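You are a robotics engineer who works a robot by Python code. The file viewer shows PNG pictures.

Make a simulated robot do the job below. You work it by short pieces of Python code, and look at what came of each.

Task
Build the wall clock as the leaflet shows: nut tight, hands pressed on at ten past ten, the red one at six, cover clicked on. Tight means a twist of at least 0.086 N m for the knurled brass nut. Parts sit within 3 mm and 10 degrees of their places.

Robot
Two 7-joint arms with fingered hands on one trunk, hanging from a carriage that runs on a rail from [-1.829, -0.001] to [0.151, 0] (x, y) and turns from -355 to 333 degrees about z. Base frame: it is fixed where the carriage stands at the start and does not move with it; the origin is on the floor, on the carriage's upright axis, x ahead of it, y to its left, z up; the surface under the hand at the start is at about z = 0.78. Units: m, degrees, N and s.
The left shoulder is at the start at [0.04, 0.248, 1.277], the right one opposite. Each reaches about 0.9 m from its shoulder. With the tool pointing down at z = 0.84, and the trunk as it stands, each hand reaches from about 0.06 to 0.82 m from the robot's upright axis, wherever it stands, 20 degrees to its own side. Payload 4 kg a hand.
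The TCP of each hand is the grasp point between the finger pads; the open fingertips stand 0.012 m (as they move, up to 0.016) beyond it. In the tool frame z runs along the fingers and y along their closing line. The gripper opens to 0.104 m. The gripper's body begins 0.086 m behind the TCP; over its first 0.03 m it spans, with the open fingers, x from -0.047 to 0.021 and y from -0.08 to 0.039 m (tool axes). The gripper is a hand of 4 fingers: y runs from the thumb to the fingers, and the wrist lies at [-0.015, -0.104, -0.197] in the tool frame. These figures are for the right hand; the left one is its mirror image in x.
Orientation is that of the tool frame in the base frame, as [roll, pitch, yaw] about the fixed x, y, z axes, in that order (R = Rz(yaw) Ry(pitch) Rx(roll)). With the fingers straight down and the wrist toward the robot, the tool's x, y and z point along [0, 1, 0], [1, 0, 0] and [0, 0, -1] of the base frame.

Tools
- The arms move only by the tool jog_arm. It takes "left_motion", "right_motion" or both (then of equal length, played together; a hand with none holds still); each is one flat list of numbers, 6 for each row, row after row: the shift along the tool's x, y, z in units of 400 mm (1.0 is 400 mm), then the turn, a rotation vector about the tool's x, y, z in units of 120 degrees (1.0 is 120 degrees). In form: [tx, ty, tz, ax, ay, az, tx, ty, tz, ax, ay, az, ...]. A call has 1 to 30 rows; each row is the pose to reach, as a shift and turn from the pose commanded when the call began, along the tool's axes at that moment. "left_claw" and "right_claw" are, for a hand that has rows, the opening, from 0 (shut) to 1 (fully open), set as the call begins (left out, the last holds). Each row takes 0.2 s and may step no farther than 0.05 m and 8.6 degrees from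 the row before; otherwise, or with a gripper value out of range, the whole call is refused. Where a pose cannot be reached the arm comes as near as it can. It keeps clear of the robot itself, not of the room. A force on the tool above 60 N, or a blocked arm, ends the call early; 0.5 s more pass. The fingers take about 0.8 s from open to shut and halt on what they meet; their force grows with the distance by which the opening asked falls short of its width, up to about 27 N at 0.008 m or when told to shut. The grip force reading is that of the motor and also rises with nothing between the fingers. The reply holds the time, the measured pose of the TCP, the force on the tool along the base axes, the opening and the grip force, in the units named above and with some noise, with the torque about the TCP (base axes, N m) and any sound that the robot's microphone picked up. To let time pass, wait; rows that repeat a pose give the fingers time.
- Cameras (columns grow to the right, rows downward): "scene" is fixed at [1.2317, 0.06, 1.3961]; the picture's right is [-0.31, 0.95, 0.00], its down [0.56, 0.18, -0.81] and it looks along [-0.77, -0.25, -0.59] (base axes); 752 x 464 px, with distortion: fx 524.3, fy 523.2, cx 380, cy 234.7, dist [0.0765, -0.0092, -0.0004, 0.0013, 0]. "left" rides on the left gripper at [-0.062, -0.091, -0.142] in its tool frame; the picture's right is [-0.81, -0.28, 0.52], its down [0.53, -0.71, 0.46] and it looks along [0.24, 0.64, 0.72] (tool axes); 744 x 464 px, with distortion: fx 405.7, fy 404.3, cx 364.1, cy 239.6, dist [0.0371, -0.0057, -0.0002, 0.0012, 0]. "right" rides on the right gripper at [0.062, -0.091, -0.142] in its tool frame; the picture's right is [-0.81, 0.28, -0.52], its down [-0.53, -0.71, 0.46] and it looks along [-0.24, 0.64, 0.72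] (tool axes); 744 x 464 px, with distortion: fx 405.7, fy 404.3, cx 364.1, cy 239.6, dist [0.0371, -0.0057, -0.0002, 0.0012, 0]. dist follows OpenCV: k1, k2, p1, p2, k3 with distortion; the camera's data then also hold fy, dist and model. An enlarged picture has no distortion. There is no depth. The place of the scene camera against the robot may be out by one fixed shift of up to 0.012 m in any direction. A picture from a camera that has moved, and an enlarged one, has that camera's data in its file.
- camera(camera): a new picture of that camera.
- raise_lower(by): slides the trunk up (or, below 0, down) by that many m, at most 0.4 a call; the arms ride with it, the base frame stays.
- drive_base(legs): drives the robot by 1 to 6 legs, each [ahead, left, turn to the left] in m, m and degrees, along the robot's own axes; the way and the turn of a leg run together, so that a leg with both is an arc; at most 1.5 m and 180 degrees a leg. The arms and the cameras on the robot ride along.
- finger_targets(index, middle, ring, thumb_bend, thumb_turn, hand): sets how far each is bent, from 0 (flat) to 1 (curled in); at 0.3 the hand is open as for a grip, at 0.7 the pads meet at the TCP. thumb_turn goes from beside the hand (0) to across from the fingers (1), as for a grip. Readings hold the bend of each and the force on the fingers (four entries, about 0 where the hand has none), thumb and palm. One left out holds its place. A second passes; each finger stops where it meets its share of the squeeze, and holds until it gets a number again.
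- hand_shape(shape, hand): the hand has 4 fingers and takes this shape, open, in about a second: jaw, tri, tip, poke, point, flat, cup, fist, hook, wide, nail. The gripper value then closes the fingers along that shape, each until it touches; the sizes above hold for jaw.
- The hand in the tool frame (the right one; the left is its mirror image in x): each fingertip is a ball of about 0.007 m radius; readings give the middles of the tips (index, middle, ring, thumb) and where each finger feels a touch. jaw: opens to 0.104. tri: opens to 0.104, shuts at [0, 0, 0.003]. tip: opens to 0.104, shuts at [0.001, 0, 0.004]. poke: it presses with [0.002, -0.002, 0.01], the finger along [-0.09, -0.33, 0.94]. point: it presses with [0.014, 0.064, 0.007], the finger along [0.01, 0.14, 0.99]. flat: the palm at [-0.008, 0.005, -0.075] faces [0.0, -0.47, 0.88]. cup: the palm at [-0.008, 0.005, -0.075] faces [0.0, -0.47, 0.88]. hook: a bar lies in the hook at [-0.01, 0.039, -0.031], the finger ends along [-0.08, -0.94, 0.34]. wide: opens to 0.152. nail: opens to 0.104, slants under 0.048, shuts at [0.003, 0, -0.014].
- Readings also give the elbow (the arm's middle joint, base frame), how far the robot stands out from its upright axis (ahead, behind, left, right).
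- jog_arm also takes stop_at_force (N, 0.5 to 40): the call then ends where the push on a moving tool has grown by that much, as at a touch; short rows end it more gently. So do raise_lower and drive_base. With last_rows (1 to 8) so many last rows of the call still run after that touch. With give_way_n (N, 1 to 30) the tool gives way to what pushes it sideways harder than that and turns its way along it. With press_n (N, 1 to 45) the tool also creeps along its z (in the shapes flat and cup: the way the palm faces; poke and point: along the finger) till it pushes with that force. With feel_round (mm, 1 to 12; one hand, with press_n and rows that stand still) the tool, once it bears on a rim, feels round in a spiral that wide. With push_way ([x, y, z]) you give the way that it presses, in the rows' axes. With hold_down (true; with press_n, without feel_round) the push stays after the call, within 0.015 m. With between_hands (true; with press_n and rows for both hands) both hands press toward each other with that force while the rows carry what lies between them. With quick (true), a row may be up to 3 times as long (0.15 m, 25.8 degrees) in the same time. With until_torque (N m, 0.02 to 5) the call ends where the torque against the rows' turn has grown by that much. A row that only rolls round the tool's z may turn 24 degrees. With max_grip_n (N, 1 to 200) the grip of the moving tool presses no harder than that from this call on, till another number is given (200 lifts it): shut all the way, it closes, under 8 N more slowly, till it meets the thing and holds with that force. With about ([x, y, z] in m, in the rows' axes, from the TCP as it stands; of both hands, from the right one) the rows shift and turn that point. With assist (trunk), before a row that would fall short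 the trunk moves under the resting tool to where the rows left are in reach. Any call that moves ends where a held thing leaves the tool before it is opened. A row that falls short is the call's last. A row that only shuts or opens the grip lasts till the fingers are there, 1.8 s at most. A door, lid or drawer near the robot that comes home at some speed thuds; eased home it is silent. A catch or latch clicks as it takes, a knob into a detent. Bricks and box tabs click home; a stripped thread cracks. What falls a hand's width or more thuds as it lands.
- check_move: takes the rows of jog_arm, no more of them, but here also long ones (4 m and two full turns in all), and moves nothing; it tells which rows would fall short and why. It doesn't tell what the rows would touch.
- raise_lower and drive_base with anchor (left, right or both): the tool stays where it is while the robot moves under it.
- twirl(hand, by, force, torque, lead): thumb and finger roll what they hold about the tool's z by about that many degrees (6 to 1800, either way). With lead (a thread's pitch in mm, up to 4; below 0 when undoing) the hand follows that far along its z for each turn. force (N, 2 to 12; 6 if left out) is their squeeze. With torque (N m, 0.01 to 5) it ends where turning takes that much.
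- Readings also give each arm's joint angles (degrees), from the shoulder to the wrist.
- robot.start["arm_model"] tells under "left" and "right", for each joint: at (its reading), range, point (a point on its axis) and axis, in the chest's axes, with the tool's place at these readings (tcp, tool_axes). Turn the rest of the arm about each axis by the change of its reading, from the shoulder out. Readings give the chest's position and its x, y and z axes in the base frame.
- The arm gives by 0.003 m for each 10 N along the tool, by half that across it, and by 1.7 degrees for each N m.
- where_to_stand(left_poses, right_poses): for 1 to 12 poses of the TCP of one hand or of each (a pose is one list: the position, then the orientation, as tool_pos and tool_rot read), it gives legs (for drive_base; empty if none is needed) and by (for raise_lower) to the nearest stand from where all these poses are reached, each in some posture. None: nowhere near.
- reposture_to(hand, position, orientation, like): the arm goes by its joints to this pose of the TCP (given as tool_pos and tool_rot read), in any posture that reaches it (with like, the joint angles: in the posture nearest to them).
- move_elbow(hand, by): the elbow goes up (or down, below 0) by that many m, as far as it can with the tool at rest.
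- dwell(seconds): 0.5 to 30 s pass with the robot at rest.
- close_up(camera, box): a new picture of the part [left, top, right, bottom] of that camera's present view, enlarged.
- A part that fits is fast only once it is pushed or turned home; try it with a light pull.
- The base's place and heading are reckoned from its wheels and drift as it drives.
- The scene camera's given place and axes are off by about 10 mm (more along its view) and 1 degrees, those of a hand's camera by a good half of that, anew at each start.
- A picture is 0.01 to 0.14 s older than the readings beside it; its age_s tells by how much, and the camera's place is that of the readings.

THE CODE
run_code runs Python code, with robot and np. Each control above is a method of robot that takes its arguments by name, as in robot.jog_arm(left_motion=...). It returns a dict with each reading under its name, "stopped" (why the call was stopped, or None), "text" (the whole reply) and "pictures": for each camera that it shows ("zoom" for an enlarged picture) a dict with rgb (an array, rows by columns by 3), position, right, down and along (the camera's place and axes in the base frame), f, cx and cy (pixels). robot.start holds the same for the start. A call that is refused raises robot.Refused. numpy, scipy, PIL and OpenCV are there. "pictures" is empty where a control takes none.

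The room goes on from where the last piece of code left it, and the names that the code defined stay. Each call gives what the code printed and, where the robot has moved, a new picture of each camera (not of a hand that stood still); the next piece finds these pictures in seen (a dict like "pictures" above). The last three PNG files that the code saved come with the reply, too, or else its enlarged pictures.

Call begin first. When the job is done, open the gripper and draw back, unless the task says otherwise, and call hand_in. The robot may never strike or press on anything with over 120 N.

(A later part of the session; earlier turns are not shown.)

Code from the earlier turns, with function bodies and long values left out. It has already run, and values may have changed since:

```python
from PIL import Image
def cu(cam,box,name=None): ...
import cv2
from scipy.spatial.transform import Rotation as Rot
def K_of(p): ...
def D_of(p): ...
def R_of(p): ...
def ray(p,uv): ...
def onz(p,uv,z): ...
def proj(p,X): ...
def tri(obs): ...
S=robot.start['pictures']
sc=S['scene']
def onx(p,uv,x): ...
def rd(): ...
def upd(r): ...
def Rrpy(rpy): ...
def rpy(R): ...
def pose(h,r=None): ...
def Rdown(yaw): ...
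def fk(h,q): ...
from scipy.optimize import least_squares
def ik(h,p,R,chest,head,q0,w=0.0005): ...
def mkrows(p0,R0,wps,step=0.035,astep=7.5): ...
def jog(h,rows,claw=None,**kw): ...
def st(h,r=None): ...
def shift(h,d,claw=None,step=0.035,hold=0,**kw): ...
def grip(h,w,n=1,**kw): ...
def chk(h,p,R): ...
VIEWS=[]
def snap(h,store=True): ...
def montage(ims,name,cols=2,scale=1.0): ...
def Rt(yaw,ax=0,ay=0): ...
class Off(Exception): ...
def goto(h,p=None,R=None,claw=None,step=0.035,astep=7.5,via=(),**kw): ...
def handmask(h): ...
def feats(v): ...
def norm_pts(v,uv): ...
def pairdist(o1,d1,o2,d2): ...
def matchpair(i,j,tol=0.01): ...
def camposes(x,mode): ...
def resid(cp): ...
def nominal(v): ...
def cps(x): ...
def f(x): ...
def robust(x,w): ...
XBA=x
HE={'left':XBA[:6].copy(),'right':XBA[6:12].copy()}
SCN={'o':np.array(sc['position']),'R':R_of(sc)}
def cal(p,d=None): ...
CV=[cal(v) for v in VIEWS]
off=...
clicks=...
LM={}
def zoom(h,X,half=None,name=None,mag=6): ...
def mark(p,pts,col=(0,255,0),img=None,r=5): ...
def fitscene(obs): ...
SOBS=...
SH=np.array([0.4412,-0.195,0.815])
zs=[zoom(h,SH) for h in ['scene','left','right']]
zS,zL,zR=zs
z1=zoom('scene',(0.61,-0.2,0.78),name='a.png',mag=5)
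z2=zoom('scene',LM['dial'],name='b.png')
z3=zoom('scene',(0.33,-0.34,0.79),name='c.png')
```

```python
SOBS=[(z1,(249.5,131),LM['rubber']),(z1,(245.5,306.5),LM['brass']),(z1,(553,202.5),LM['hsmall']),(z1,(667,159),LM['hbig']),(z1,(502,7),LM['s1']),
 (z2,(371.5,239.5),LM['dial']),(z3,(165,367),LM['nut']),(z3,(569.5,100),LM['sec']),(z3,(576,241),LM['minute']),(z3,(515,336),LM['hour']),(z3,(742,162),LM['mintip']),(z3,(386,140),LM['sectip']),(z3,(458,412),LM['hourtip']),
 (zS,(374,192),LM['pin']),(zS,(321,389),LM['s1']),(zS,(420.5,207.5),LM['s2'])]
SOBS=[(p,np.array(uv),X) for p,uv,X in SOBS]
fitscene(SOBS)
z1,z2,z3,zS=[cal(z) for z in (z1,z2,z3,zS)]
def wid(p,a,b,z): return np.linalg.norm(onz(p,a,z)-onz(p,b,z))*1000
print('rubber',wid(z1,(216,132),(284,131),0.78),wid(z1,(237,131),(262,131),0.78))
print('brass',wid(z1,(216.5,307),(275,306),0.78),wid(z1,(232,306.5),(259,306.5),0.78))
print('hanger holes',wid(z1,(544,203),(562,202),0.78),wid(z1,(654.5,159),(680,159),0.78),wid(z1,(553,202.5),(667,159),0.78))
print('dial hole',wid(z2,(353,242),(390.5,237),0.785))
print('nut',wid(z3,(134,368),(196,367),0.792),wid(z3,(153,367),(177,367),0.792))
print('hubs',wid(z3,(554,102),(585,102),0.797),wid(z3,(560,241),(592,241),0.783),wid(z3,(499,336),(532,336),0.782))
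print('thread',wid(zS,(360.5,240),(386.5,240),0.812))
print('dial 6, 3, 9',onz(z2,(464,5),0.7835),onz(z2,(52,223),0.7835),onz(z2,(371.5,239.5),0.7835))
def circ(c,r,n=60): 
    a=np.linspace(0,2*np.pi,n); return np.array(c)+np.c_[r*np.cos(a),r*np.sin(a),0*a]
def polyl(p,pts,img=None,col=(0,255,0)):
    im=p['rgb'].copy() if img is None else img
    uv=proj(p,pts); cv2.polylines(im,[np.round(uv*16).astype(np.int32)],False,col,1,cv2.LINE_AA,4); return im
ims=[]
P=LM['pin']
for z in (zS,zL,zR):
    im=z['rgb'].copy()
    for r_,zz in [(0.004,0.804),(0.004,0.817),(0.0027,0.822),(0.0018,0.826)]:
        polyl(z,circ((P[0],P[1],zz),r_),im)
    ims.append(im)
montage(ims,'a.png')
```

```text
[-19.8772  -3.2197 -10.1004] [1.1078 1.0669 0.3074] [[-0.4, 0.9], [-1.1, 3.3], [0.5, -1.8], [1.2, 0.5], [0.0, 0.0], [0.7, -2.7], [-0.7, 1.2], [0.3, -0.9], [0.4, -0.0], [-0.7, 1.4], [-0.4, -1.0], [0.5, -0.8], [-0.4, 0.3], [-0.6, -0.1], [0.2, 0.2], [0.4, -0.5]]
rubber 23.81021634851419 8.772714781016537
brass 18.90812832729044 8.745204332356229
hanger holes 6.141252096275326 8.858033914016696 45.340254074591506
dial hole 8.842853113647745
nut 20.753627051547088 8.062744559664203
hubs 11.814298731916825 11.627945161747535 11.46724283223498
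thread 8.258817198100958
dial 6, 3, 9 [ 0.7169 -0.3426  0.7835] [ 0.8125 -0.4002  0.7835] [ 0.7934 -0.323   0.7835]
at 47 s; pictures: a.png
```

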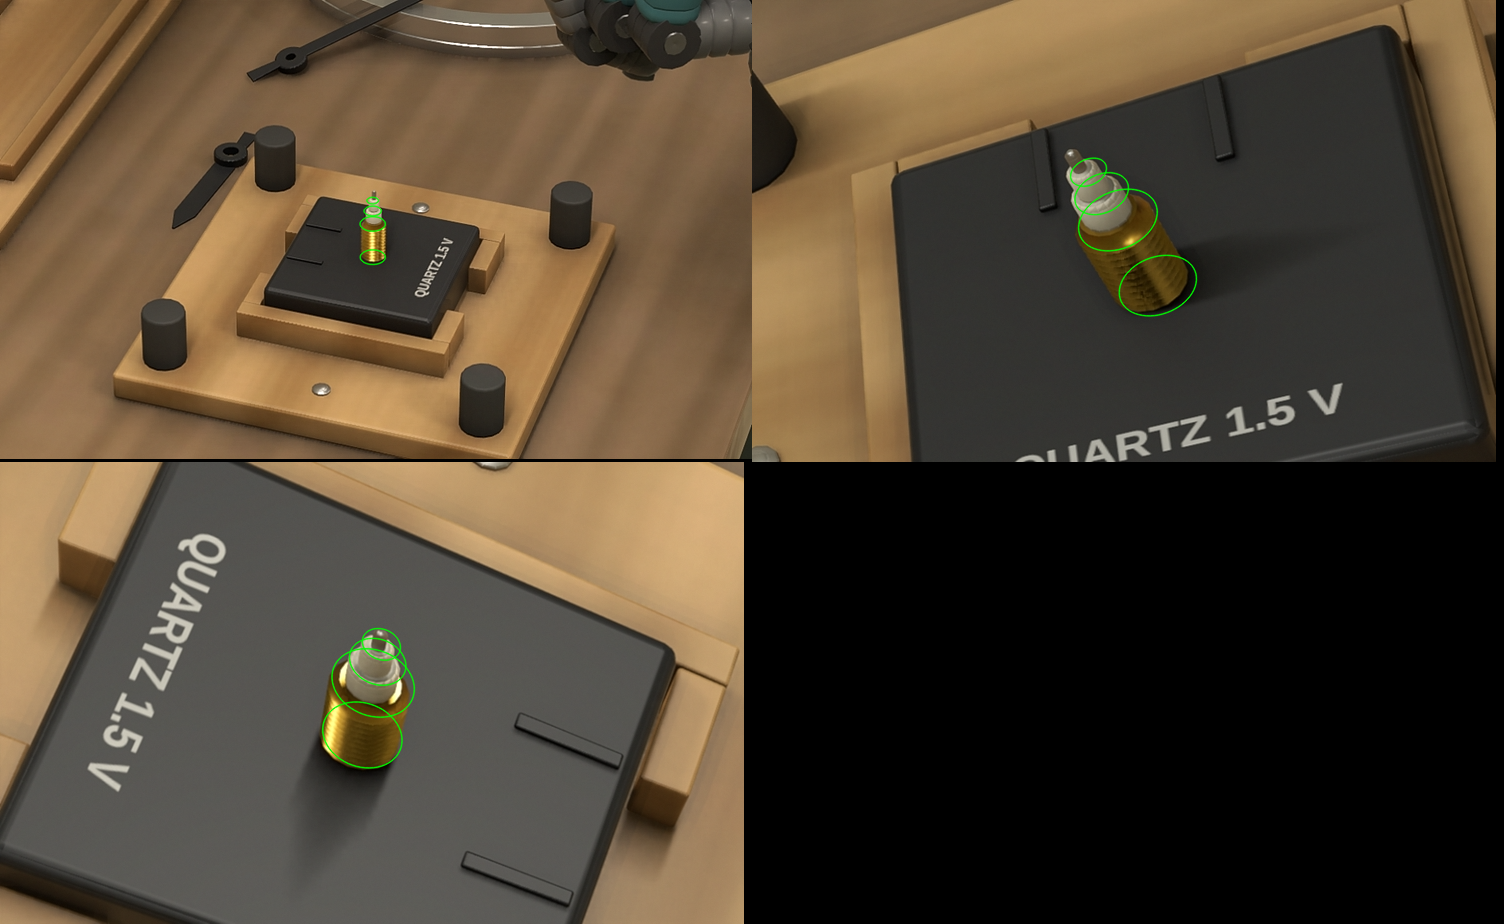

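```python
r=upd(robot.raise_lower(by=0.07)); st('right'); st('left')
print(r['chest position'],r['right_elbow'],r['left_elbow'])
def chest(): 
    r=rd(); a=np.array(r['chest axes']); return np.array(r['chest position']),np.degrees(np.arctan2(a[0][1],a[0][0]))
print(chest())
def tryik(h,p,R):
    if np.isscalar(R): R=Rdown(R)
    c,hd=chest(); q,e,ea,pts=ik(h,p,R,c,hd,np.array(rd()[h+'_joint angles']))
    print(h,np.round(q),round(e,4),round(ea,1),'elbow',pts[3],'wrist',pts[5])
tryik('left',(0.66,0.04,0.92),Rt(10,-15,0))
chk('left',(0.66,0.04,0.92),Rt(10,-15,0))
HM=(LM['hbig']+LM['hsmall'])/2
chk('right',(HM[0],HM[1],0.87),136.4)
```

```text
right t 48.4 pos [0.3399, -0.3058, 0.9979] rot [-166.8, 5.9, 73.8] F [-0.3, 0.3, -0.5] w 0.0234 gf 0.2 ff [0.0, 0.1, 0.0, 0.1, 0.1, 0.0] q [50.8, 61.4, -81.5, 143.9, 33.8, -85.7, 67.7]
left t 48.4 pos [0.5045, -0.08, 0.9949] rot [169.8, -5.8, 26.2] F [-1.6, -1.1, 0.4] w 0.0232 gf 0.1 ff [0.0, 0.0, 0.0, 0.0, 0.0, 0.1] q [8.5, 55.4, -51.0, 143.7, 6.8, -61.9, 38.4]
[0.1476, -0.0004, 1.3477] [0.0499, -0.5419, 1.2372] [0.4719, 0.3934, 1.1499]
(array([ 0.1476, -0.0004,  1.3477]), np.float64(-29.64396475810616))
left [-11.  70. -21. 111. 100. -25. -53.] 0.0 0.0 elbow [0.4593 0.4548 1.224 ] wrist [0.6484 0.1922 1.0835]
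every row is in reach
left fingertips at the last pose, as now bent (base frame): [[0.66, 0.025, 0.94], [0.665, 0.057, 0.966], [0.68, 0.065, 0.973], [0.653, 0.062, 0.931]]
every row is in reach
right fingertips at the last pose, as now bent (base frame): [[0.575, -0.115, 0.884], [0.568, -0.14, 0.918], [0.578, -0.153, 0.926], [0.548, -0.143, 0.886]]
at 48 s; pictures: scene, right, left
```

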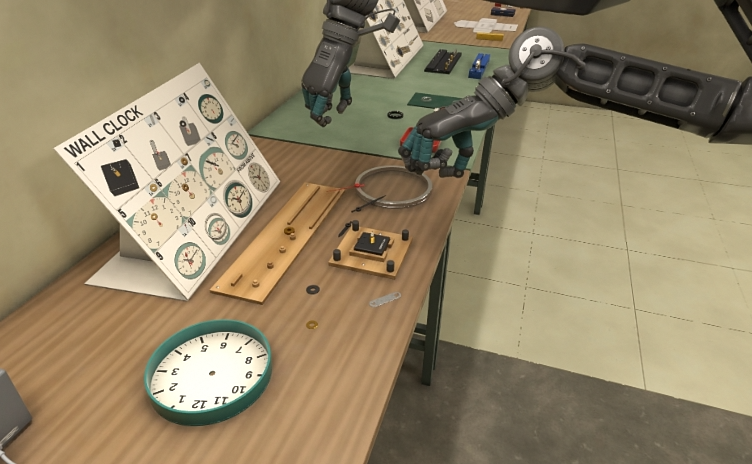

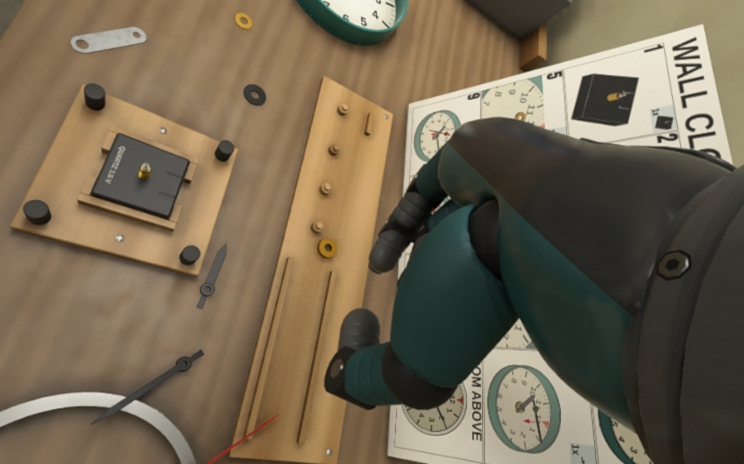

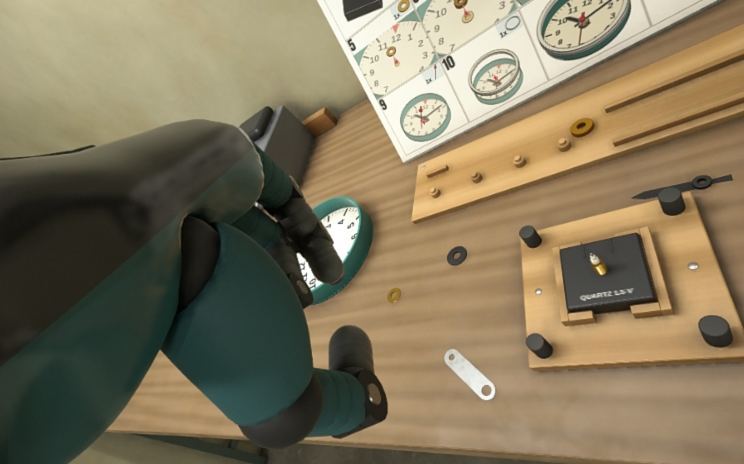

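```python
goto('left',(0.65,0.04,0.93),Rt(10,-15,0))
goto('left',(0.64,0.04,0.85),Rt(15,-20,0)); st('left')
TIP=np.array([0.003,0,-0.0145])   # middle between the nail tips, right tool frame
def tcp_for(X,R,off=TIP): return np.array(X,float)-R@off
R=Rdown(136.4)
goto('right',(0.50,-0.2,0.92),110)
goto('right',tcp_for((HM[0],HM[1],0.83),R),R,claw=0.025/0.104); upd(robot.dwell(seconds=0.5)); st('right')
print(rd()['right_fingertips'])
def tips(h='right'):
    p,R=pose(h); return p+np.array(rd()[h+'_fingertips'])@R.T
T=tips()[[0,3]]; print(T)
zl=zoom('left',T.mean(0)-[0,0,0.015],mag=4); zr=zoom('right',T.mean(0)-[0,0,0.015],mag=2.5)
for z,n in ((zl,'a'),(zr,'b')):
    im=mark(z,T); mark(z,[LM['hbig'],LM['hsmall']],(255,0,0),im); Image.fromarray(im).save(n+'.png')
```

```text
left t 51.6 pos [0.6405, 0.0386, 0.8468] rot [160.0, 0.1, 15.0] F [0.3, -0.8, -0.4] w 0.0232 gf 0.1 ff [0.0, 0.0, 0.0, 0.0, 0.0, 0.1] q [-5.2, 67.8, -39.2, 103.9, 137.2, -10.7, -92.5]
right t 55.0 pos [0.5671, -0.1328, 0.814] rot [179.8, 0.0, 136.3] F [0.14, -0.25, 0.29] w 0.0243 gf 0.1 ff [0.0, 0.1, 0.1, 0.1, 0.0, 0.0] q [56.4, 16.1, -100.8, 79.9, 62.5, -29.6, -4.7]
[[0.0033, 0.0205, -0.013], [-0.0092, -0.0035, -0.0469], [-0.0249, -0.0074, -0.0545], [0.0034, -0.0211, -0.0157]]
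[[ 0.5788 -0.1157  0.8271]
 [ 0.55   -0.1457  0.8296]]
at 55 s; pictures: scene, right, left, a.png, b.png
```

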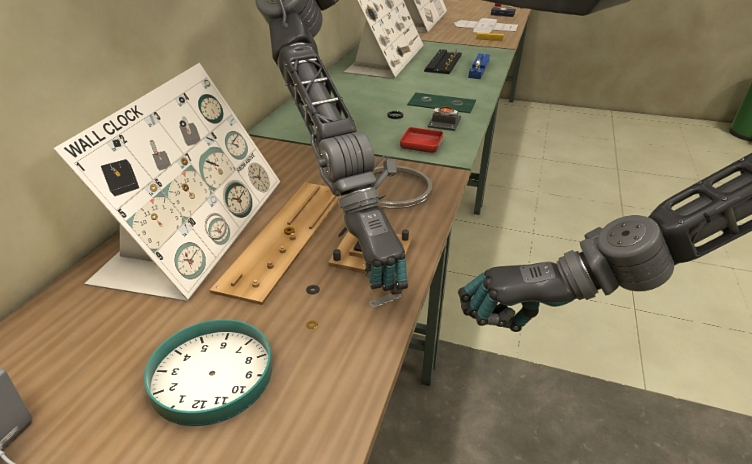

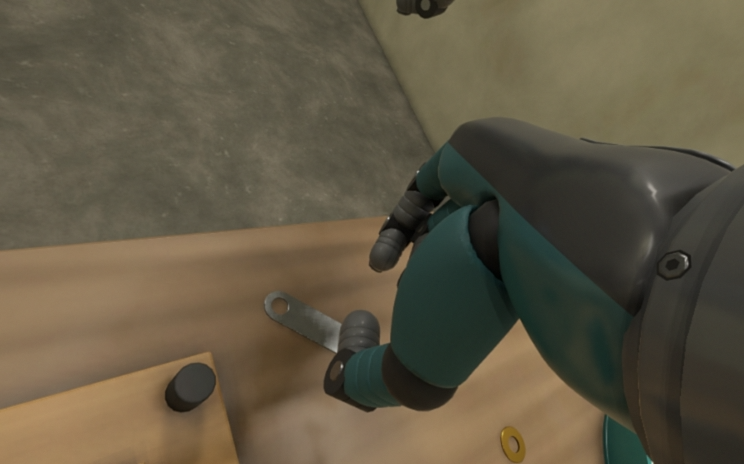

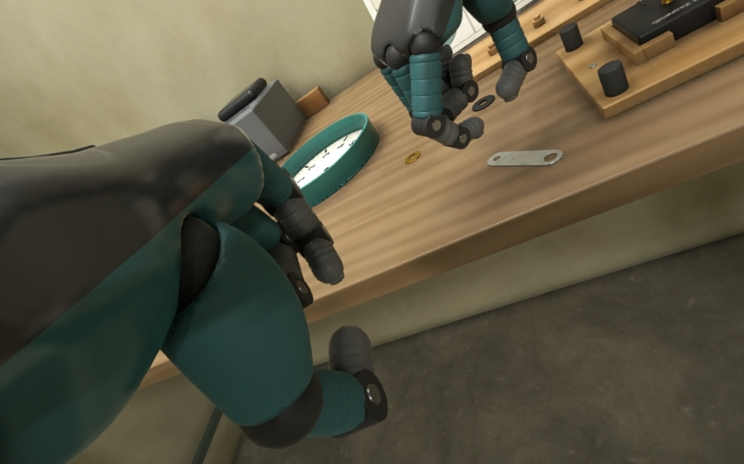

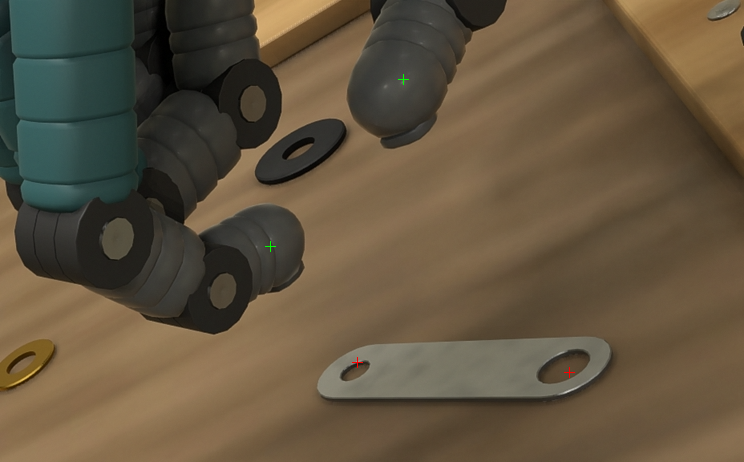

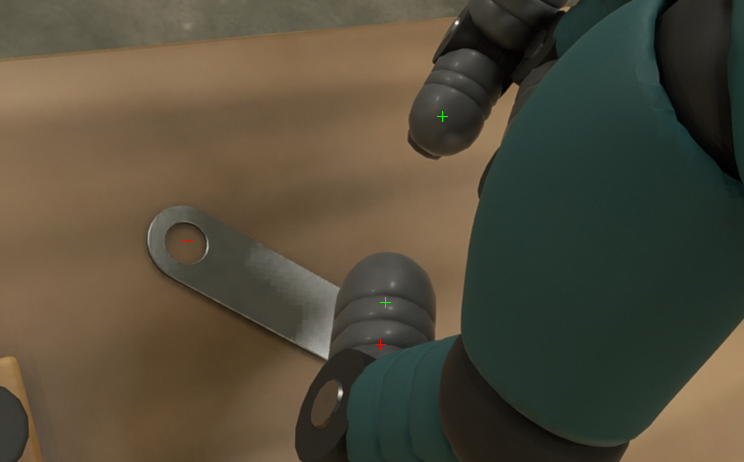

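```python
def fit_ellipse_edge(p,c0,r0,nrm=np.array([0,0,1.]),search=0.0012,angs=None,pol=0,n=72,show=None):
    """find edge points around a projected circle (centre c0, radius r0, normal nrm); returns pixel edge points & strengths"""
    img=cv2.GaussianBlur(p['rgb'].astype(np.float32),(0,0),0.9)
    e1=np.cross(nrm,[0,1,0.]);e1/=np.linalg.norm(e1);e2=np.cross(nrm,e1)
    angs=np.linspace(0,2*np.pi,n,endpoint=False) if angs is None else np.radians(angs)
    rr=np.linspace(r0-search,r0+search,41); out=[]
    for a in angs:
        uv=proj(p,np.array(c0)+np.outer(rr,np.cos(a)*e1+np.sin(a)*e2)).astype(np.float32)
        if uv.min()<1 or uv[:,0].max()>img.shape[1]-2 or uv[:,1].max()>img.shape[0]-2: continue
        pr=cv2.remap(img,uv[None,:,0],uv[None,:,1],cv2.INTER_LINEAR)[0]
        g=np.gradient(pr,axis=0)
        s=np.linalg.norm(g,axis=1) if pol==0 else pol*g.sum(1)
        k=int(np.argmax(s[1:-1]))+1; out.append((uv[k,0],uv[k,1],s[k]))
    return np.array(out)
def circle_on_plane(p,c0,r0,iters=3,search=0.0015,fixr=False,**kw):
    c=np.array(c0,float); r=r0
    for it in range(iters):
        E=fit_ellipse_edge(p,c,r,search=search*(0.55**it),**kw)
        Q=np.array([onz(p,e[:2],c[2])[:2] for e in E])
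        s=least_squares(lambda x:np.linalg.norm(Q-x[:2],axis=1)-(r0 if fixr else x[2]),np.r_[c[:2],r],loss='cauchy',f_scale=0.00012)
        c[:2]=s.x[:2]; r=r0 if fixr else s.x[2]
    return c,r,np.median(abs(s.fun))
for d in [(0,0,0),(-0.002,0,0),(0,0,-0.003),(0,-0.001,0),(0,0,-0.003),(0.001,0,0),(-0.001,0,0),(0,0,-0.005)]:
    shift('right',d); upd(robot.dwell(seconds=0.5))
    z=zoom('right',LM['hbig']); c,r_,e=circle_on_plane(z,np.r_[LM['hbig'][:2],0.780],0.0044)
    print(d,rd()['right_tool_pos'],rd()['right_tool_rot'],c,round(r_*1000,2),round(e*1000,2))
Image.fromarray(polyl(z,circ(c,r_))).save('a.png')
```

```text
(0, 0, 0) [0.567, -0.1327, 0.8139] [179.8, 0.0, 136.3] [ 0.5449 -0.1163  0.78  ] 4.38 0.04
(-0.002, 0, 0) [0.5657, -0.1329, 0.8143] [179.8, 0.0, 136.3] [ 0.5462 -0.1163  0.78  ] 4.36 0.04
(0, 0, -0.003) [0.5648, -0.1316, 0.8134] [179.8, 0.0, 136.3] [ 0.5463 -0.1154  0.78  ] 4.4 0.03
(0, -0.001, 0) [0.5642, -0.1329, 0.8138] [179.8, 0.0, 136.3] [ 0.5456 -0.1157  0.78  ] 4.42 0.03
(0, 0, -0.003) [0.565, -0.133, 0.8097] [179.8, 0.0, 136.3] [ 0.5461 -0.1156  0.78  ] 4.4 0.03
(0.001, 0, 0) [0.565, -0.1331, 0.8097] [179.8, 0.0, 136.3] [ 0.5461 -0.1156  0.78  ] 4.4 0.02
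(-0.001, 0, 0) [0.565, -0.1331, 0.8097] [179.8, 0.0, 136.3] [ 0.5461 -0.1156  0.78  ] 4.4 0.02
(0, 0, -0.005) [0.5637, -0.1345, 0.804] [179.8, 0.0, 136.3] [ 0.5446 -0.1162  0.78  ] 4.35 0.03
at 63 s; pictures: scene, right, a.png
```

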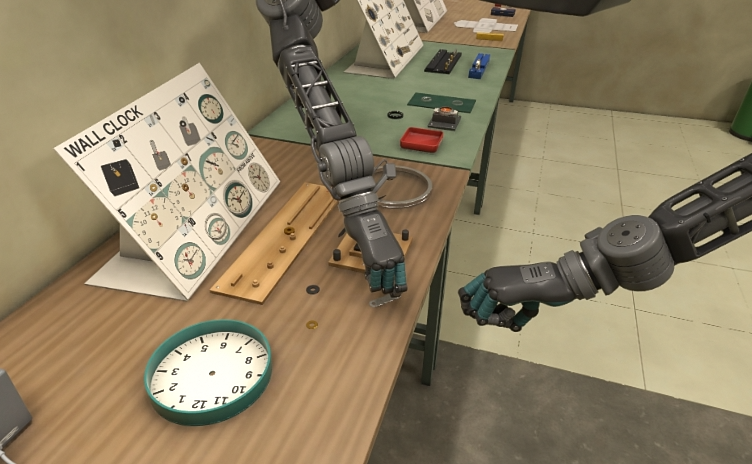

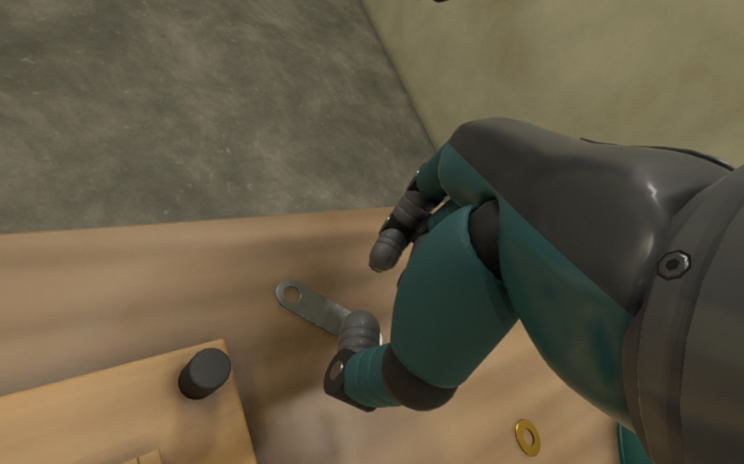

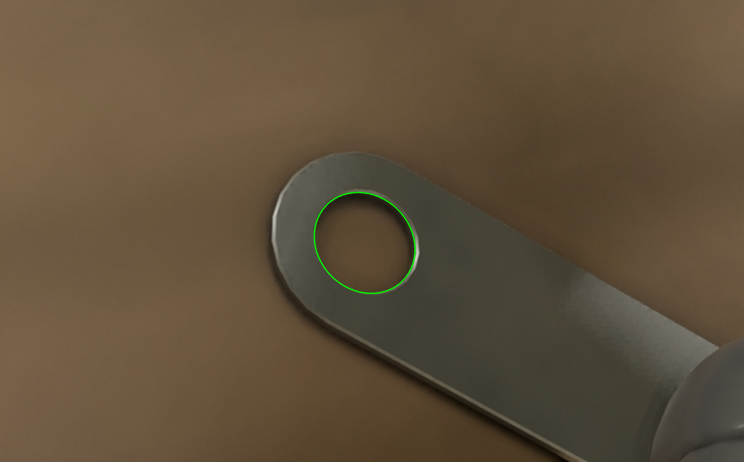

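```python
def track(p0,uv,p1,half=40,srch=70):
    g0=cv2.cvtColor(p0['rgb'],cv2.COLOR_RGB2GRAY).astype(np.float32); g1=cv2.cvtColor(p1['rgb'],cv2.COLOR_RGB2GRAY).astype(np.float32)
    u,v=int(round(uv[0])),int(round(uv[1])); t=g0[v-half:v+half+1,u-half:u+half+1]
    l=max(0,u-half-srch);tp=max(0,v-half-srch)
    m=cv2.matchTemplate(g1[tp:v+half+srch+1,l:u+half+srch+1],t,cv2.TM_CCOEFF_NORMED)
    _,mx,_,(a,b)=cv2.minMaxLoc(m)
    da=db=0
    if 0<a<m.shape[1]-1: da=0.5*(m[b,a-1]-m[b,a+1])/(m[b,a-1]-2*m[b,a]+m[b,a+1])
    if 0<b<m.shape[0]-1: db=0.5*(m[b-1,a]-m[b+1,a])/(m[b-1,a]-2*m[b,a]+m[b+1,a])
    return np.array([l+a+da+half+uv[0]-u,tp+b+db+half+uv[1]-v]),mx
p,R=pose('right'); XK=p+R@np.array([0.006,0.045,-0.03])
l0=zoom('left',XK); s0=zoom('scene',XK); ul=proj(l0,XK); us=proj(s0,XK)
def meas():
    l1=zoom('left',XK); s1=zoom('scene',XK)
    a,m1=track(l0,ul,l1,50); b,m2=track(s0,us,s1,25)
    X,e=tri([(l0,a),(s0,b)]); return np.round((X-XK)*1000,2),round(m1,2),round(m2,2)
pr=pose('right')[0]; cmd=np.zeros(3)
for mode in ['direct','away']:
  for d in [(0.4,0,0),(0.4,0,0),(0.4,0,0),(0.4,0,0),(-0.4,0,0),(-0.4,0.5,0),(-0.8,-0.5,0)]:
    d=np.array(d)/1000; cmd+=d; p,R=pose('right')
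    if mode=='direct': shift('right',d,hold=1)
    else: jog('right',mkrows(p,R,[(p+d+[0,0,0.006],R),(p+d,R),(p+d,R)]))
    upd(robot.dwell(seconds=0.5))
    print(mode,np.round(cmd*1000,1),meas(),np.round((pose('right')[0]-pr)*1000,1))
montage([mark(l0,XK),mark(s0,XK)],'a.png')
```

```text
direct [0.4 0.  0. ] (array([-0.32,  1.03, -0.03]), 0.99, 1.0) [-0.5  1.   1.1]
direct [0.8 0.  0. ] (array([ 0.88,  0.58, -0.05]), 1.0, 0.97) [1.2 1.  0.3]
direct [1.2 0.  0. ] (array([ 0.84,  0.65, -0.13]), 1.0, 0.96) [1.2 1.  0.3]
direct [1.6 0.  0. ] (array([ 0.84,  0.69, -0.1 ]), 0.99, 0.97) [1.2 1.  0.3]
direct [1.2 0.  0. ] (array([ 0.85,  0.67, -0.1 ]), 0.99, 0.97) [1.2 1.  0.3]
direct [0.8 0.5 0. ] (array([ 0.51,  1.74, -0.12]), 1.0, 0.98) [0.8 2.4 1.1]
direct [0. 0. 0.] (array([-0.15,  0.24, -0.14]), 0.99, 0.99) [-0.1  0.8  1.6]
away [0.4 0.  0. ] (array([-0.33,  1.02,  0.27]), 1.0, 1.0) [0.7 1.6 2.6]
away [0.8 0.  0. ] (array([ 0.92,  2.01, -0.71]), 0.99, 0.98) [0.6 2.5 1.1]
away [1.2 0.  0. ] (array([ 0.12,  0.55, -0.49]), 0.99, 0.99) [0.7 0.5 0.8]
away [1.6 0.  0. ] (array([ 1.96,  0.78, -0.26]), 1.0, 0.99) [1.9 0.9 0.7]
away [1.2 0.  0. ] (array([1.67, 1.08, 0.08]), 1.0, 0.98) [1.6 1.3 1. ]
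away [0.8 0.5 0. ] (array([0.86, 1.02, 0.27]), 1.0, 0.99) [0.7 2.2 2. ]
away [0. 0. 0.] (array([-0.69,  0.43,  0.57]), 0.99, 0.98) [-0.2  1.   1.4]
at 79 s; pictures: scene, a.png
```

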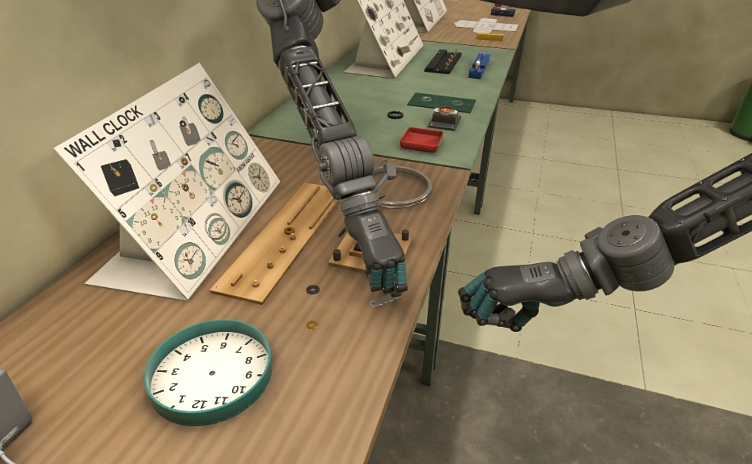

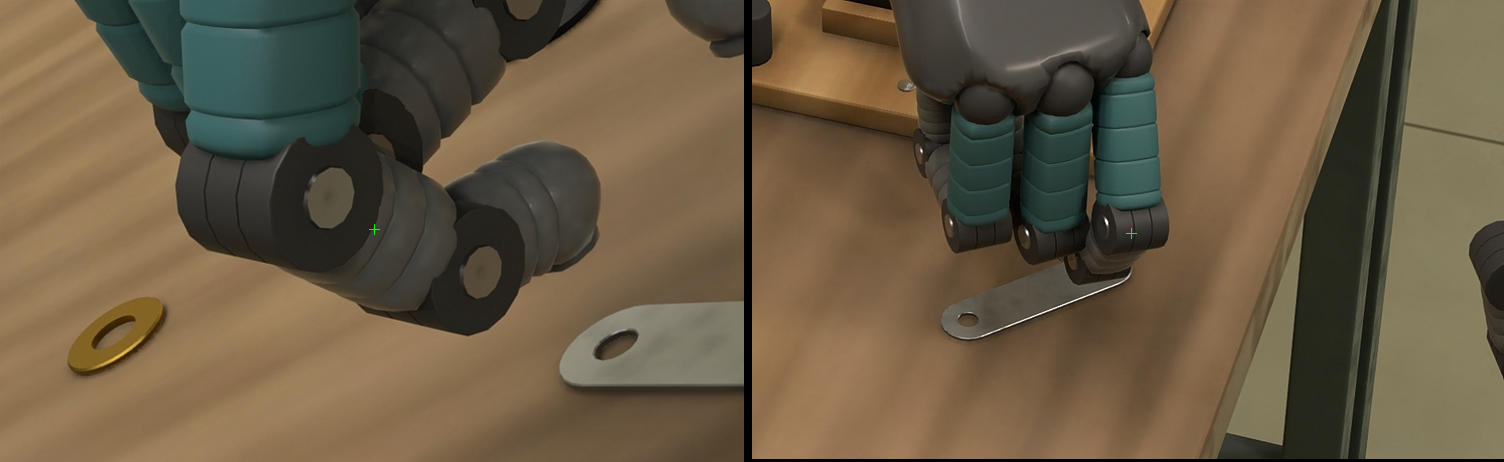

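```python
HM=np.array([0.562,-0.1317,0.779]); R=Rdown(136.2)
goto('right',tcp_for((HM[0],HM[1],0.792),R),R); upd(robot.dwell(seconds=0.5)); st('right')
print(tips()[[0,3]], pose('right')[0]+pose('right')[1]@TIP)
r=jog('right',[np.zeros(6)]*6,press_n=3); print(r['text'])
zoom('left',HM+[0,0,0.005],name='a.png'); zoom('right',HM,name='b.png',mag=3)
```

```text
right t 80.6 pos [0.564, -0.1339, 0.7776] rot [179.8, 0.0, 136.3] F [-0.25, 0.12, -0.01] w 0.0243 gf 0.1 ff [0.1, 0.0, 0.1, 0.0, 0.0, 0.0] q [54.4, 13.6, -103.3, 73.4, 65.1, -25.1, -8.5]
[[ 0.5757 -0.1168  0.7907]
 [ 0.5469 -0.1468  0.7932]] [ 0.5618 -0.1319  0.7921]
t: 82.2
left_tool_pos: [0.6406, 0.0386, 0.8469]
left_tool_rot: [160.1, 0.1, 15.0]
left_contact_force: [0.5, -0.3, 0.7]
left_mean force: [0.09, 0.2, 0.09]
left_ft_torque: [-0.01, 0.03, -0.02]
left_grip_width: 0.0232
left_finger_force: 0.0
left_shape: nail
left_bend: [0.71, 0.93, 0.95, 0.5, 1.0]
left_finger forces: [0.0, 0.0, 0.1, 0.1, 0.1, 0.0]
left_fingertips: [[-0.002, 0.0193, -0.0136], [0.0095, -0.0042, -0.047], [0.0254, -0.0065, -0.0556], [-0.0021, -0.0202, -0.0151]]
left_joint angles: [-5.0, 67.9, -39.5, 104.0, 137.0, -10.5, -92.3]
left_elbow: [0.4624, 0.4428, 1.2069]
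right_tool_pos: [0.5648, -0.1332, 0.7721]
right_tool_rot: [179.8, 0.0, 136.2]
right_contact_force: [-0.7, -0.7, 3.4]
right_mean force: [-0.2, -0.2, 1.3]
right_ft_torque: [-0.01, -0.01, 0.02]
right_grip_width: 0.0249
right_finger_force: 0.1
right_shape: nail
right_bend: [0.71, 0.93, 0.95, 0.5, 1.0]
right_finger forces: [1.7, 0.0, 0.1, 0.1, 1.8, 0.1]
right_fingertips: [[0.0015, 0.0197, -0.014], [-0.0092, -0.0035, -0.0469], [-0.0249, -0.0074, -0.0545], [0.0025, -0.0209, -0.0153]]
right_touch: [[0.0063, 0.0145, -0.0069], -, -, [0.0011, -0.0222, -0.0069]]
right_joint angles: [53.9, 13.0, -103.4, 72.1, 65.8, -24.5, -9.5]
right_elbow: [0.2601, -0.3996, 1.1512]
right joints allow a turn about the tool's z of: [0.0, 0.0]
trunk travel left (down, up): [-0.469, 0.294]
robot x, y, heading: [0.1522, 0.0015, -29.5]
stands out: [0.48, 0.094, 0.619, 0.368]
chest position: [0.1466, -0.0012, 1.3474]
chest axes: [[0.8691, -0.4946, 0.0001], [0.4946, 0.8691, -0.0001], [-0.0001, 0.0001, 1.0]]
at 82 s; pictures: scene, right, a.png, b.png
```

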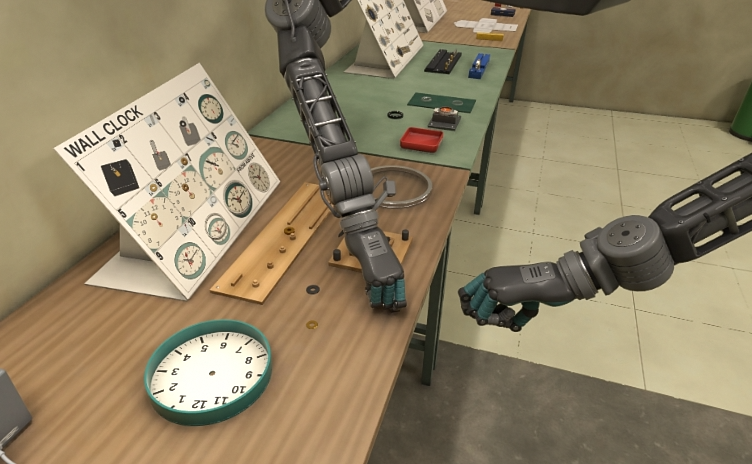

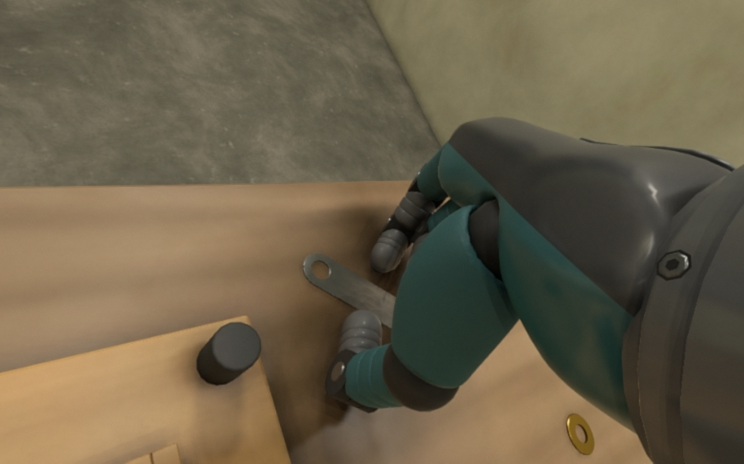

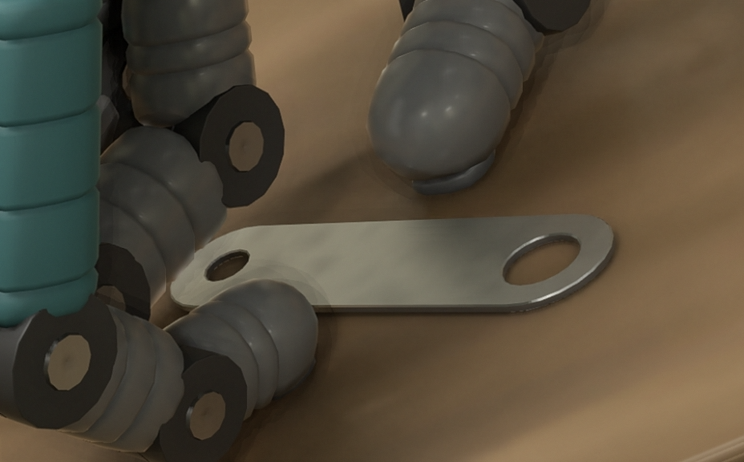

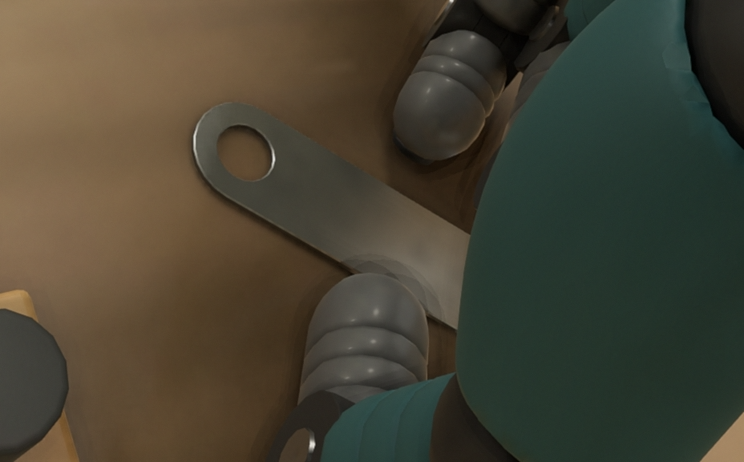

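```python
def brief(h='right',r=None):
    r=r or rd()
    keys=['tool_pos','tool_rot','contact_force','mean force','grip_width','finger_force','finger forces','touch']
    print('t',r['t'],' | '.join(f"{k}:{r[h+'_'+k]}" for k in keys if h+'_'+k in r), '| tips',r[h+'_fingertips'][0],r[h+'_fingertips'][3])
    known=('t','left_','right_','trunk travel','robot x','stands out','chest','right joints','left joints')
    for l in r['text'].split('\n'):
        if not (l.startswith(known[1:]) or l.startswith('t:')): print('   >>',l)
r=jog('right',[np.zeros(6)]*5,claw=0,max_grip_n=5,press_n=3); brief()
zoom('left',HM+[0,0,0.005],name='a.png')
r=shift('right',(0,0,0.024),step=0.008); brief()
upd(robot.dwell(seconds=0.5))
zoom('left',HM+[0,0,0.025],name='b.png'); zoom('right',HM+[0,0,0.024],name='c.png',mag=3)
```

```text
t 83.7 tool_pos:[0.5643, -0.1337, 0.7723] | tool_rot:[179.8, 0.0, 136.3] | contact_force:[-2.5, -1.3, 6.5] | mean force:[0.14, 0.46, 3.36] | grip_width:0.0114 | finger_force:4.5 | finger forces:[7.0, 0.1, 0.0, 0.1, 9.2, 0.0] | touch:[[0.0019, 0.006, -0.008], None, None, [-0.0008, -0.01, -0.0068]] | tips [0.0035, 0.011, -0.0139] [0.0022, -0.0152, -0.0152]
STOPPED: stopped in row 3 (right hand): the held thing left the tool; the commanded pose is now the measured one
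t 84.8 tool_pos:[0.5633, -0.1334, 0.7793] | tool_rot:[179.8, 0.0, 136.3] | contact_force:[-0.3, -0.3, 0.0] | grip_width:0.0001 | finger_force:1.4 | finger forces:[0.0, 0.0, 0.0, 0.0, 0.1, 0.0] | tips [0.0033, 0.0045, -0.0128] [0.0031, -0.0074, -0.0148]
   >> stopped in row 3 (right hand): the held thing left the tool; the commanded pose is now the measured one
at 85 s; pictures: scene, right, a.png, b.png, c.png
```

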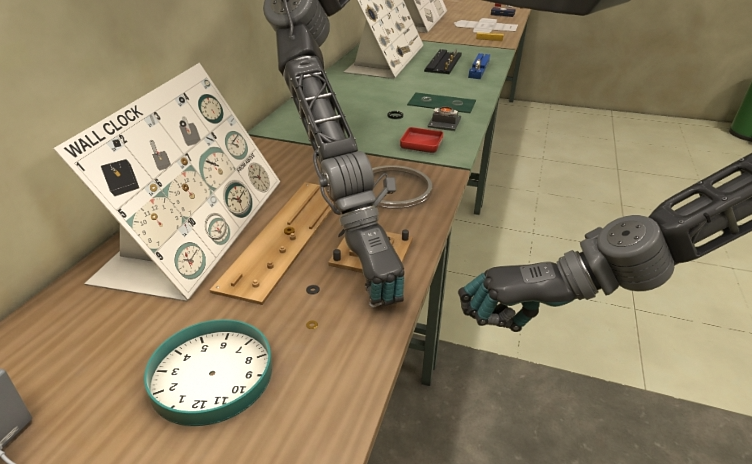

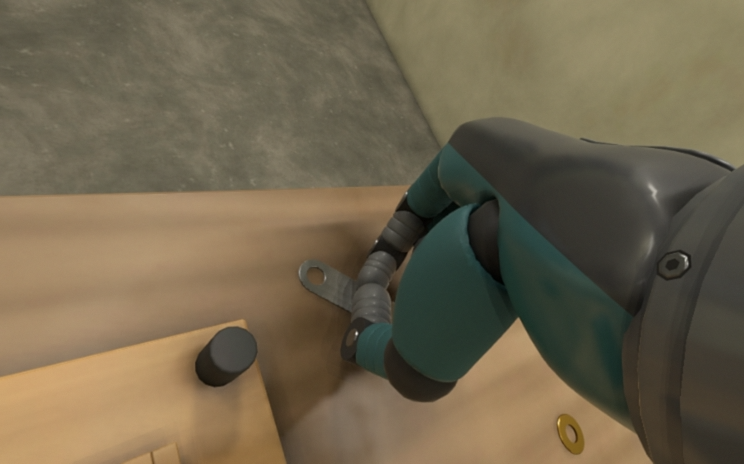

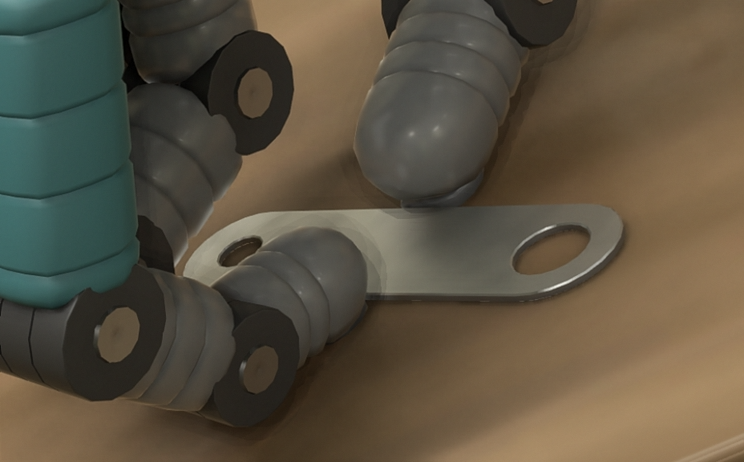

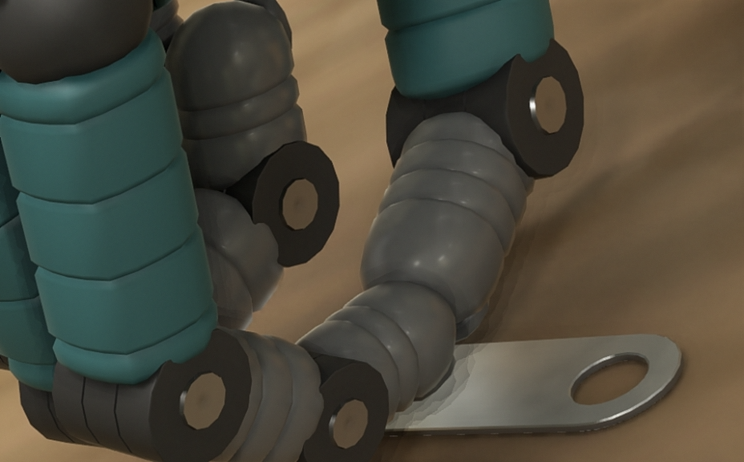

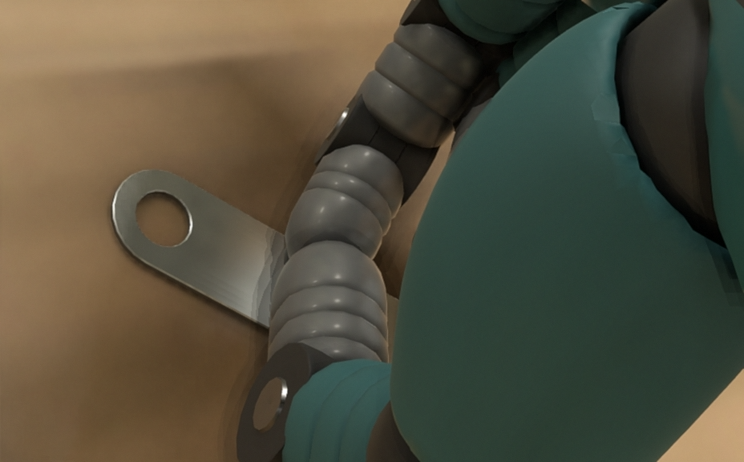

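```python
v=cal(snap('right',False))
print('edge',onz(v,(0,196),0.779),onz(v,(380,187),0.779))
shift('right',(0,0,0.03),claw=0.25)
def tool_from_cam(h,o,Rc):
    s=-1 if h=='left' else 1; x=HE[h]
    Rn=Rrpy([32.2,s*31.15,s*161.3]); on=np.array([s*0.062,-0.091,-0.142])+Rn@x[:3]; Rn=Rn@Rot.from_rotvec(x[3:]).as_matrix()
    R=Rc@Rn.T; return np.array(o)-R@on,R
def obs_pose(h,X,o,pix,roll):
    d=np.array(X)-np.array(o); d/=np.linalg.norm(d)
    rt=np.cross(d,[0,0,1.]); rt/=np.linalg.norm(rt); dn=np.cross(d,rt)
    R0=Rot.from_rotvec(d*np.radians(roll)).as_matrix()@np.array([rt,dn,d]).T
    pv=np.array([(pix[0]-364.1)/405.7,(pix[1]-239.6)/404.3,1]); pv/=np.linalg.norm(pv)
    ax=np.cross(pv,[0,0,1.]); Q=Rot.from_rotvec(ax/np.linalg.norm(ax)*np.arccos(pv[2])).as_matrix()
    return tool_from_cam(h,o,R0@Q)
def spheres(h,p,R,pts=None):
    s=-1 if h=='left' else 1
    L=[((0,0,-0.02),0.022),((-s*0.012,0.03,-0.045),0.038),((0,-0.035,-0.04),0.025),((-s*0.012,-0.005,-0.085),0.045),((-s*0.012,-0.05,-0.125),0.042),((-s*0.015,-0.104,-0.197),0.05),((s*0.062,-0.091,-0.142),0.03)]
    out=[(p+R@np.array(c),r) for c,r in L]
    if pts is not None:
        for t in np.linspace(0,1,6): out.append((pts[5]+(pts[3]-pts[5])*t,0.055))
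    return out
def tabclear(sp,ztop=0.82):
    m=9
    for c,r in sp:
        dy=max(0,c[1]+0.06); dz=max(0,c[2]-(ztop if c[1]<-0.12 else 0.78)); m=min(m,np.hypot(dy,dz)-r)
    return m
def find_obs(h,X,o,other=None,rolls=range(-90,91,15),pixs=((480,100),(560,150),(620,240),(560,330),(400,70)),top=4):
    c,hd=chest(); q0=np.array(rd()[h+'_joint angles']); res=[]
    for pix in pixs:
        if h=='right': pix=(728-pix[0],pix[1])
        for roll in rolls:
            p,R=obs_pose(h,X,o,pix,roll)
            if tabclear(spheres(h,p,R))<0.015: continue
            q,e,ea,pts=ik(h,p,R,c,hd,q0)
            if e>0.001 or ea>0.5: continue
            sp=spheres(h,p,R,pts); cl=tabclear(sp)
            oc=9 if other is None else min(np.linalg.norm(a-b)-ra-rb for a,ra in sp for b,rb in other)
            if cl<0.015 or oc<0.02: continue
            res.append((np.degrees(Rot.from_matrix(R@pose(h)[1].T).magnitude()),pix,roll,round(cl,3),round(oc,3),p,R,np.round(q)))
    res.sort(key=lambda t:t[0])
    for t in res[:top]: print(round(t[0]),t[1:5],t[5],np.round(rpy(t[6])),t[7])
    return res
res=find_obs('left',(0.56,-0.11,0.785),(0.58,0.14,0.83),spheres('right',np.array([0.56,-0.11,0.772]),Rdown(90)))
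```

```text
edge [ 0.4455 -0.0702  0.779 ] [ 0.6064 -0.0709  0.779 ]
15 ((480, 100), 30, np.float64(0.025), np.float64(0.066)) [ 0.6544 -0.0027  0.7549] [149.   2.   5.] [   3.   41.  -35.   69.  143.  -41. -119.]
19 ((480, 100), 15, np.float64(0.023), np.float64(0.072)) [0.6389 0.0021 0.7348] [152.  16.   9.] [   7.   40.  -40.   62.  143.  -44. -106.]
22 ((400, 70), 45, np.float64(0.016), np.float64(0.052)) [ 0.6513 -0.0012  0.7493] [157. -11.  -3.] [   4.   45.  -40.   75.  133.  -34. -121.]
22 ((400, 70), 15, np.float64(0.019), np.float64(0.065)) [0.6131 0.0078 0.7161] [159.  19.   2.] [ 12.  41. -48.  60. 136. -47. -98.]
at 86 s; pictures: scene, right
```

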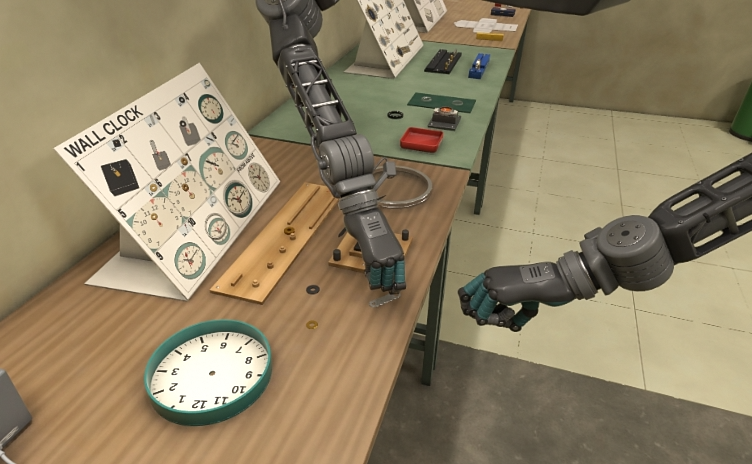

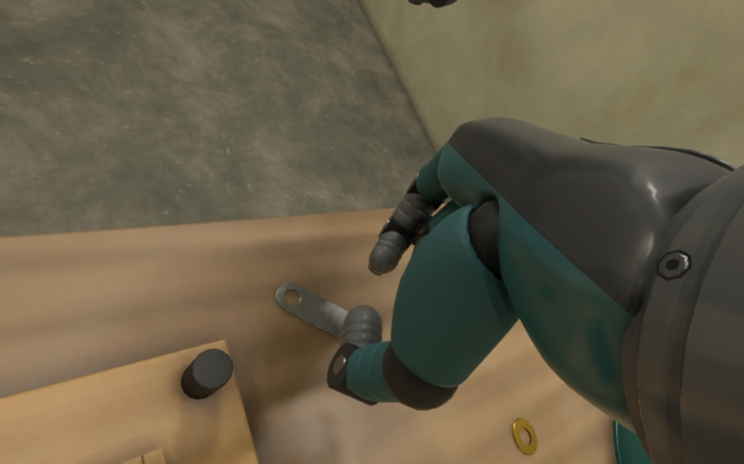

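```python
oth=spheres('right',np.array([0.564,-0.134,0.772]),Rdown(136))
for o in [(0.39,0.04,0.825),(0.44,0.09,0.825)]:
    print(o); res=find_obs('left',(0.562,-0.132,0.785),o,oth)
```

```text
(0.39, 0.04, 0.825)
33 ((400, 70), 45, np.float64(0.023), np.float64(0.05)) [0.5445 0.0019 0.7463] [156. -11.  46.] [ -5.  47. -63. 100. 116.  46. -81.]
34 ((400, 70), 30, np.float64(0.019), np.float64(0.056)) [ 0.5302 -0.0081  0.7271] [157.   4.  49.] [-12.  43. -53.  96. 108.  34. -64.]
38 ((400, 70), 60, np.float64(0.029), np.float64(0.044)) [0.5554 0.0074 0.7692] [156. -26.  44.] [ -16.   42.  -50.  104.  113.   45. -103.]
41 ((480, 100), 45, np.float64(0.047), np.float64(0.058)) [0.5574 0.0076 0.7754] [146. -13.  53.] [-15.  43. -52. 100.  99.  49. -75.]
(0.44, 0.09, 0.825)
18 ((400, 70), 30, np.float64(0.027), np.float64(0.055)) [0.5615 0.0042 0.728 ] [156.   4.  33.] [-11.  47. -47.  91.  75.  14. -36.]
19 ((400, 70), 45, np.float64(0.029), np.float64(0.049)) [0.578  0.0098 0.7472] [156. -11.  30.] [-11.  49. -47.  96.  96.  19. -70.]
27 ((480, 100), 30, np.float64(0.044), np.float64(0.063)) [0.5813 0.0104 0.7528] [148.   2.  39.] [-12.  48. -48.  92.  74.  28. -35.]
28 ((400, 70), 15, np.float64(0.025), np.float64(0.062)) [ 0.5414 -0.0043  0.7139] [158.  19.  35.] [ -21.   33.  -25.   86.  142.  -13. -105.]
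at 86 s; pictures: none, as the robot has not moved
```

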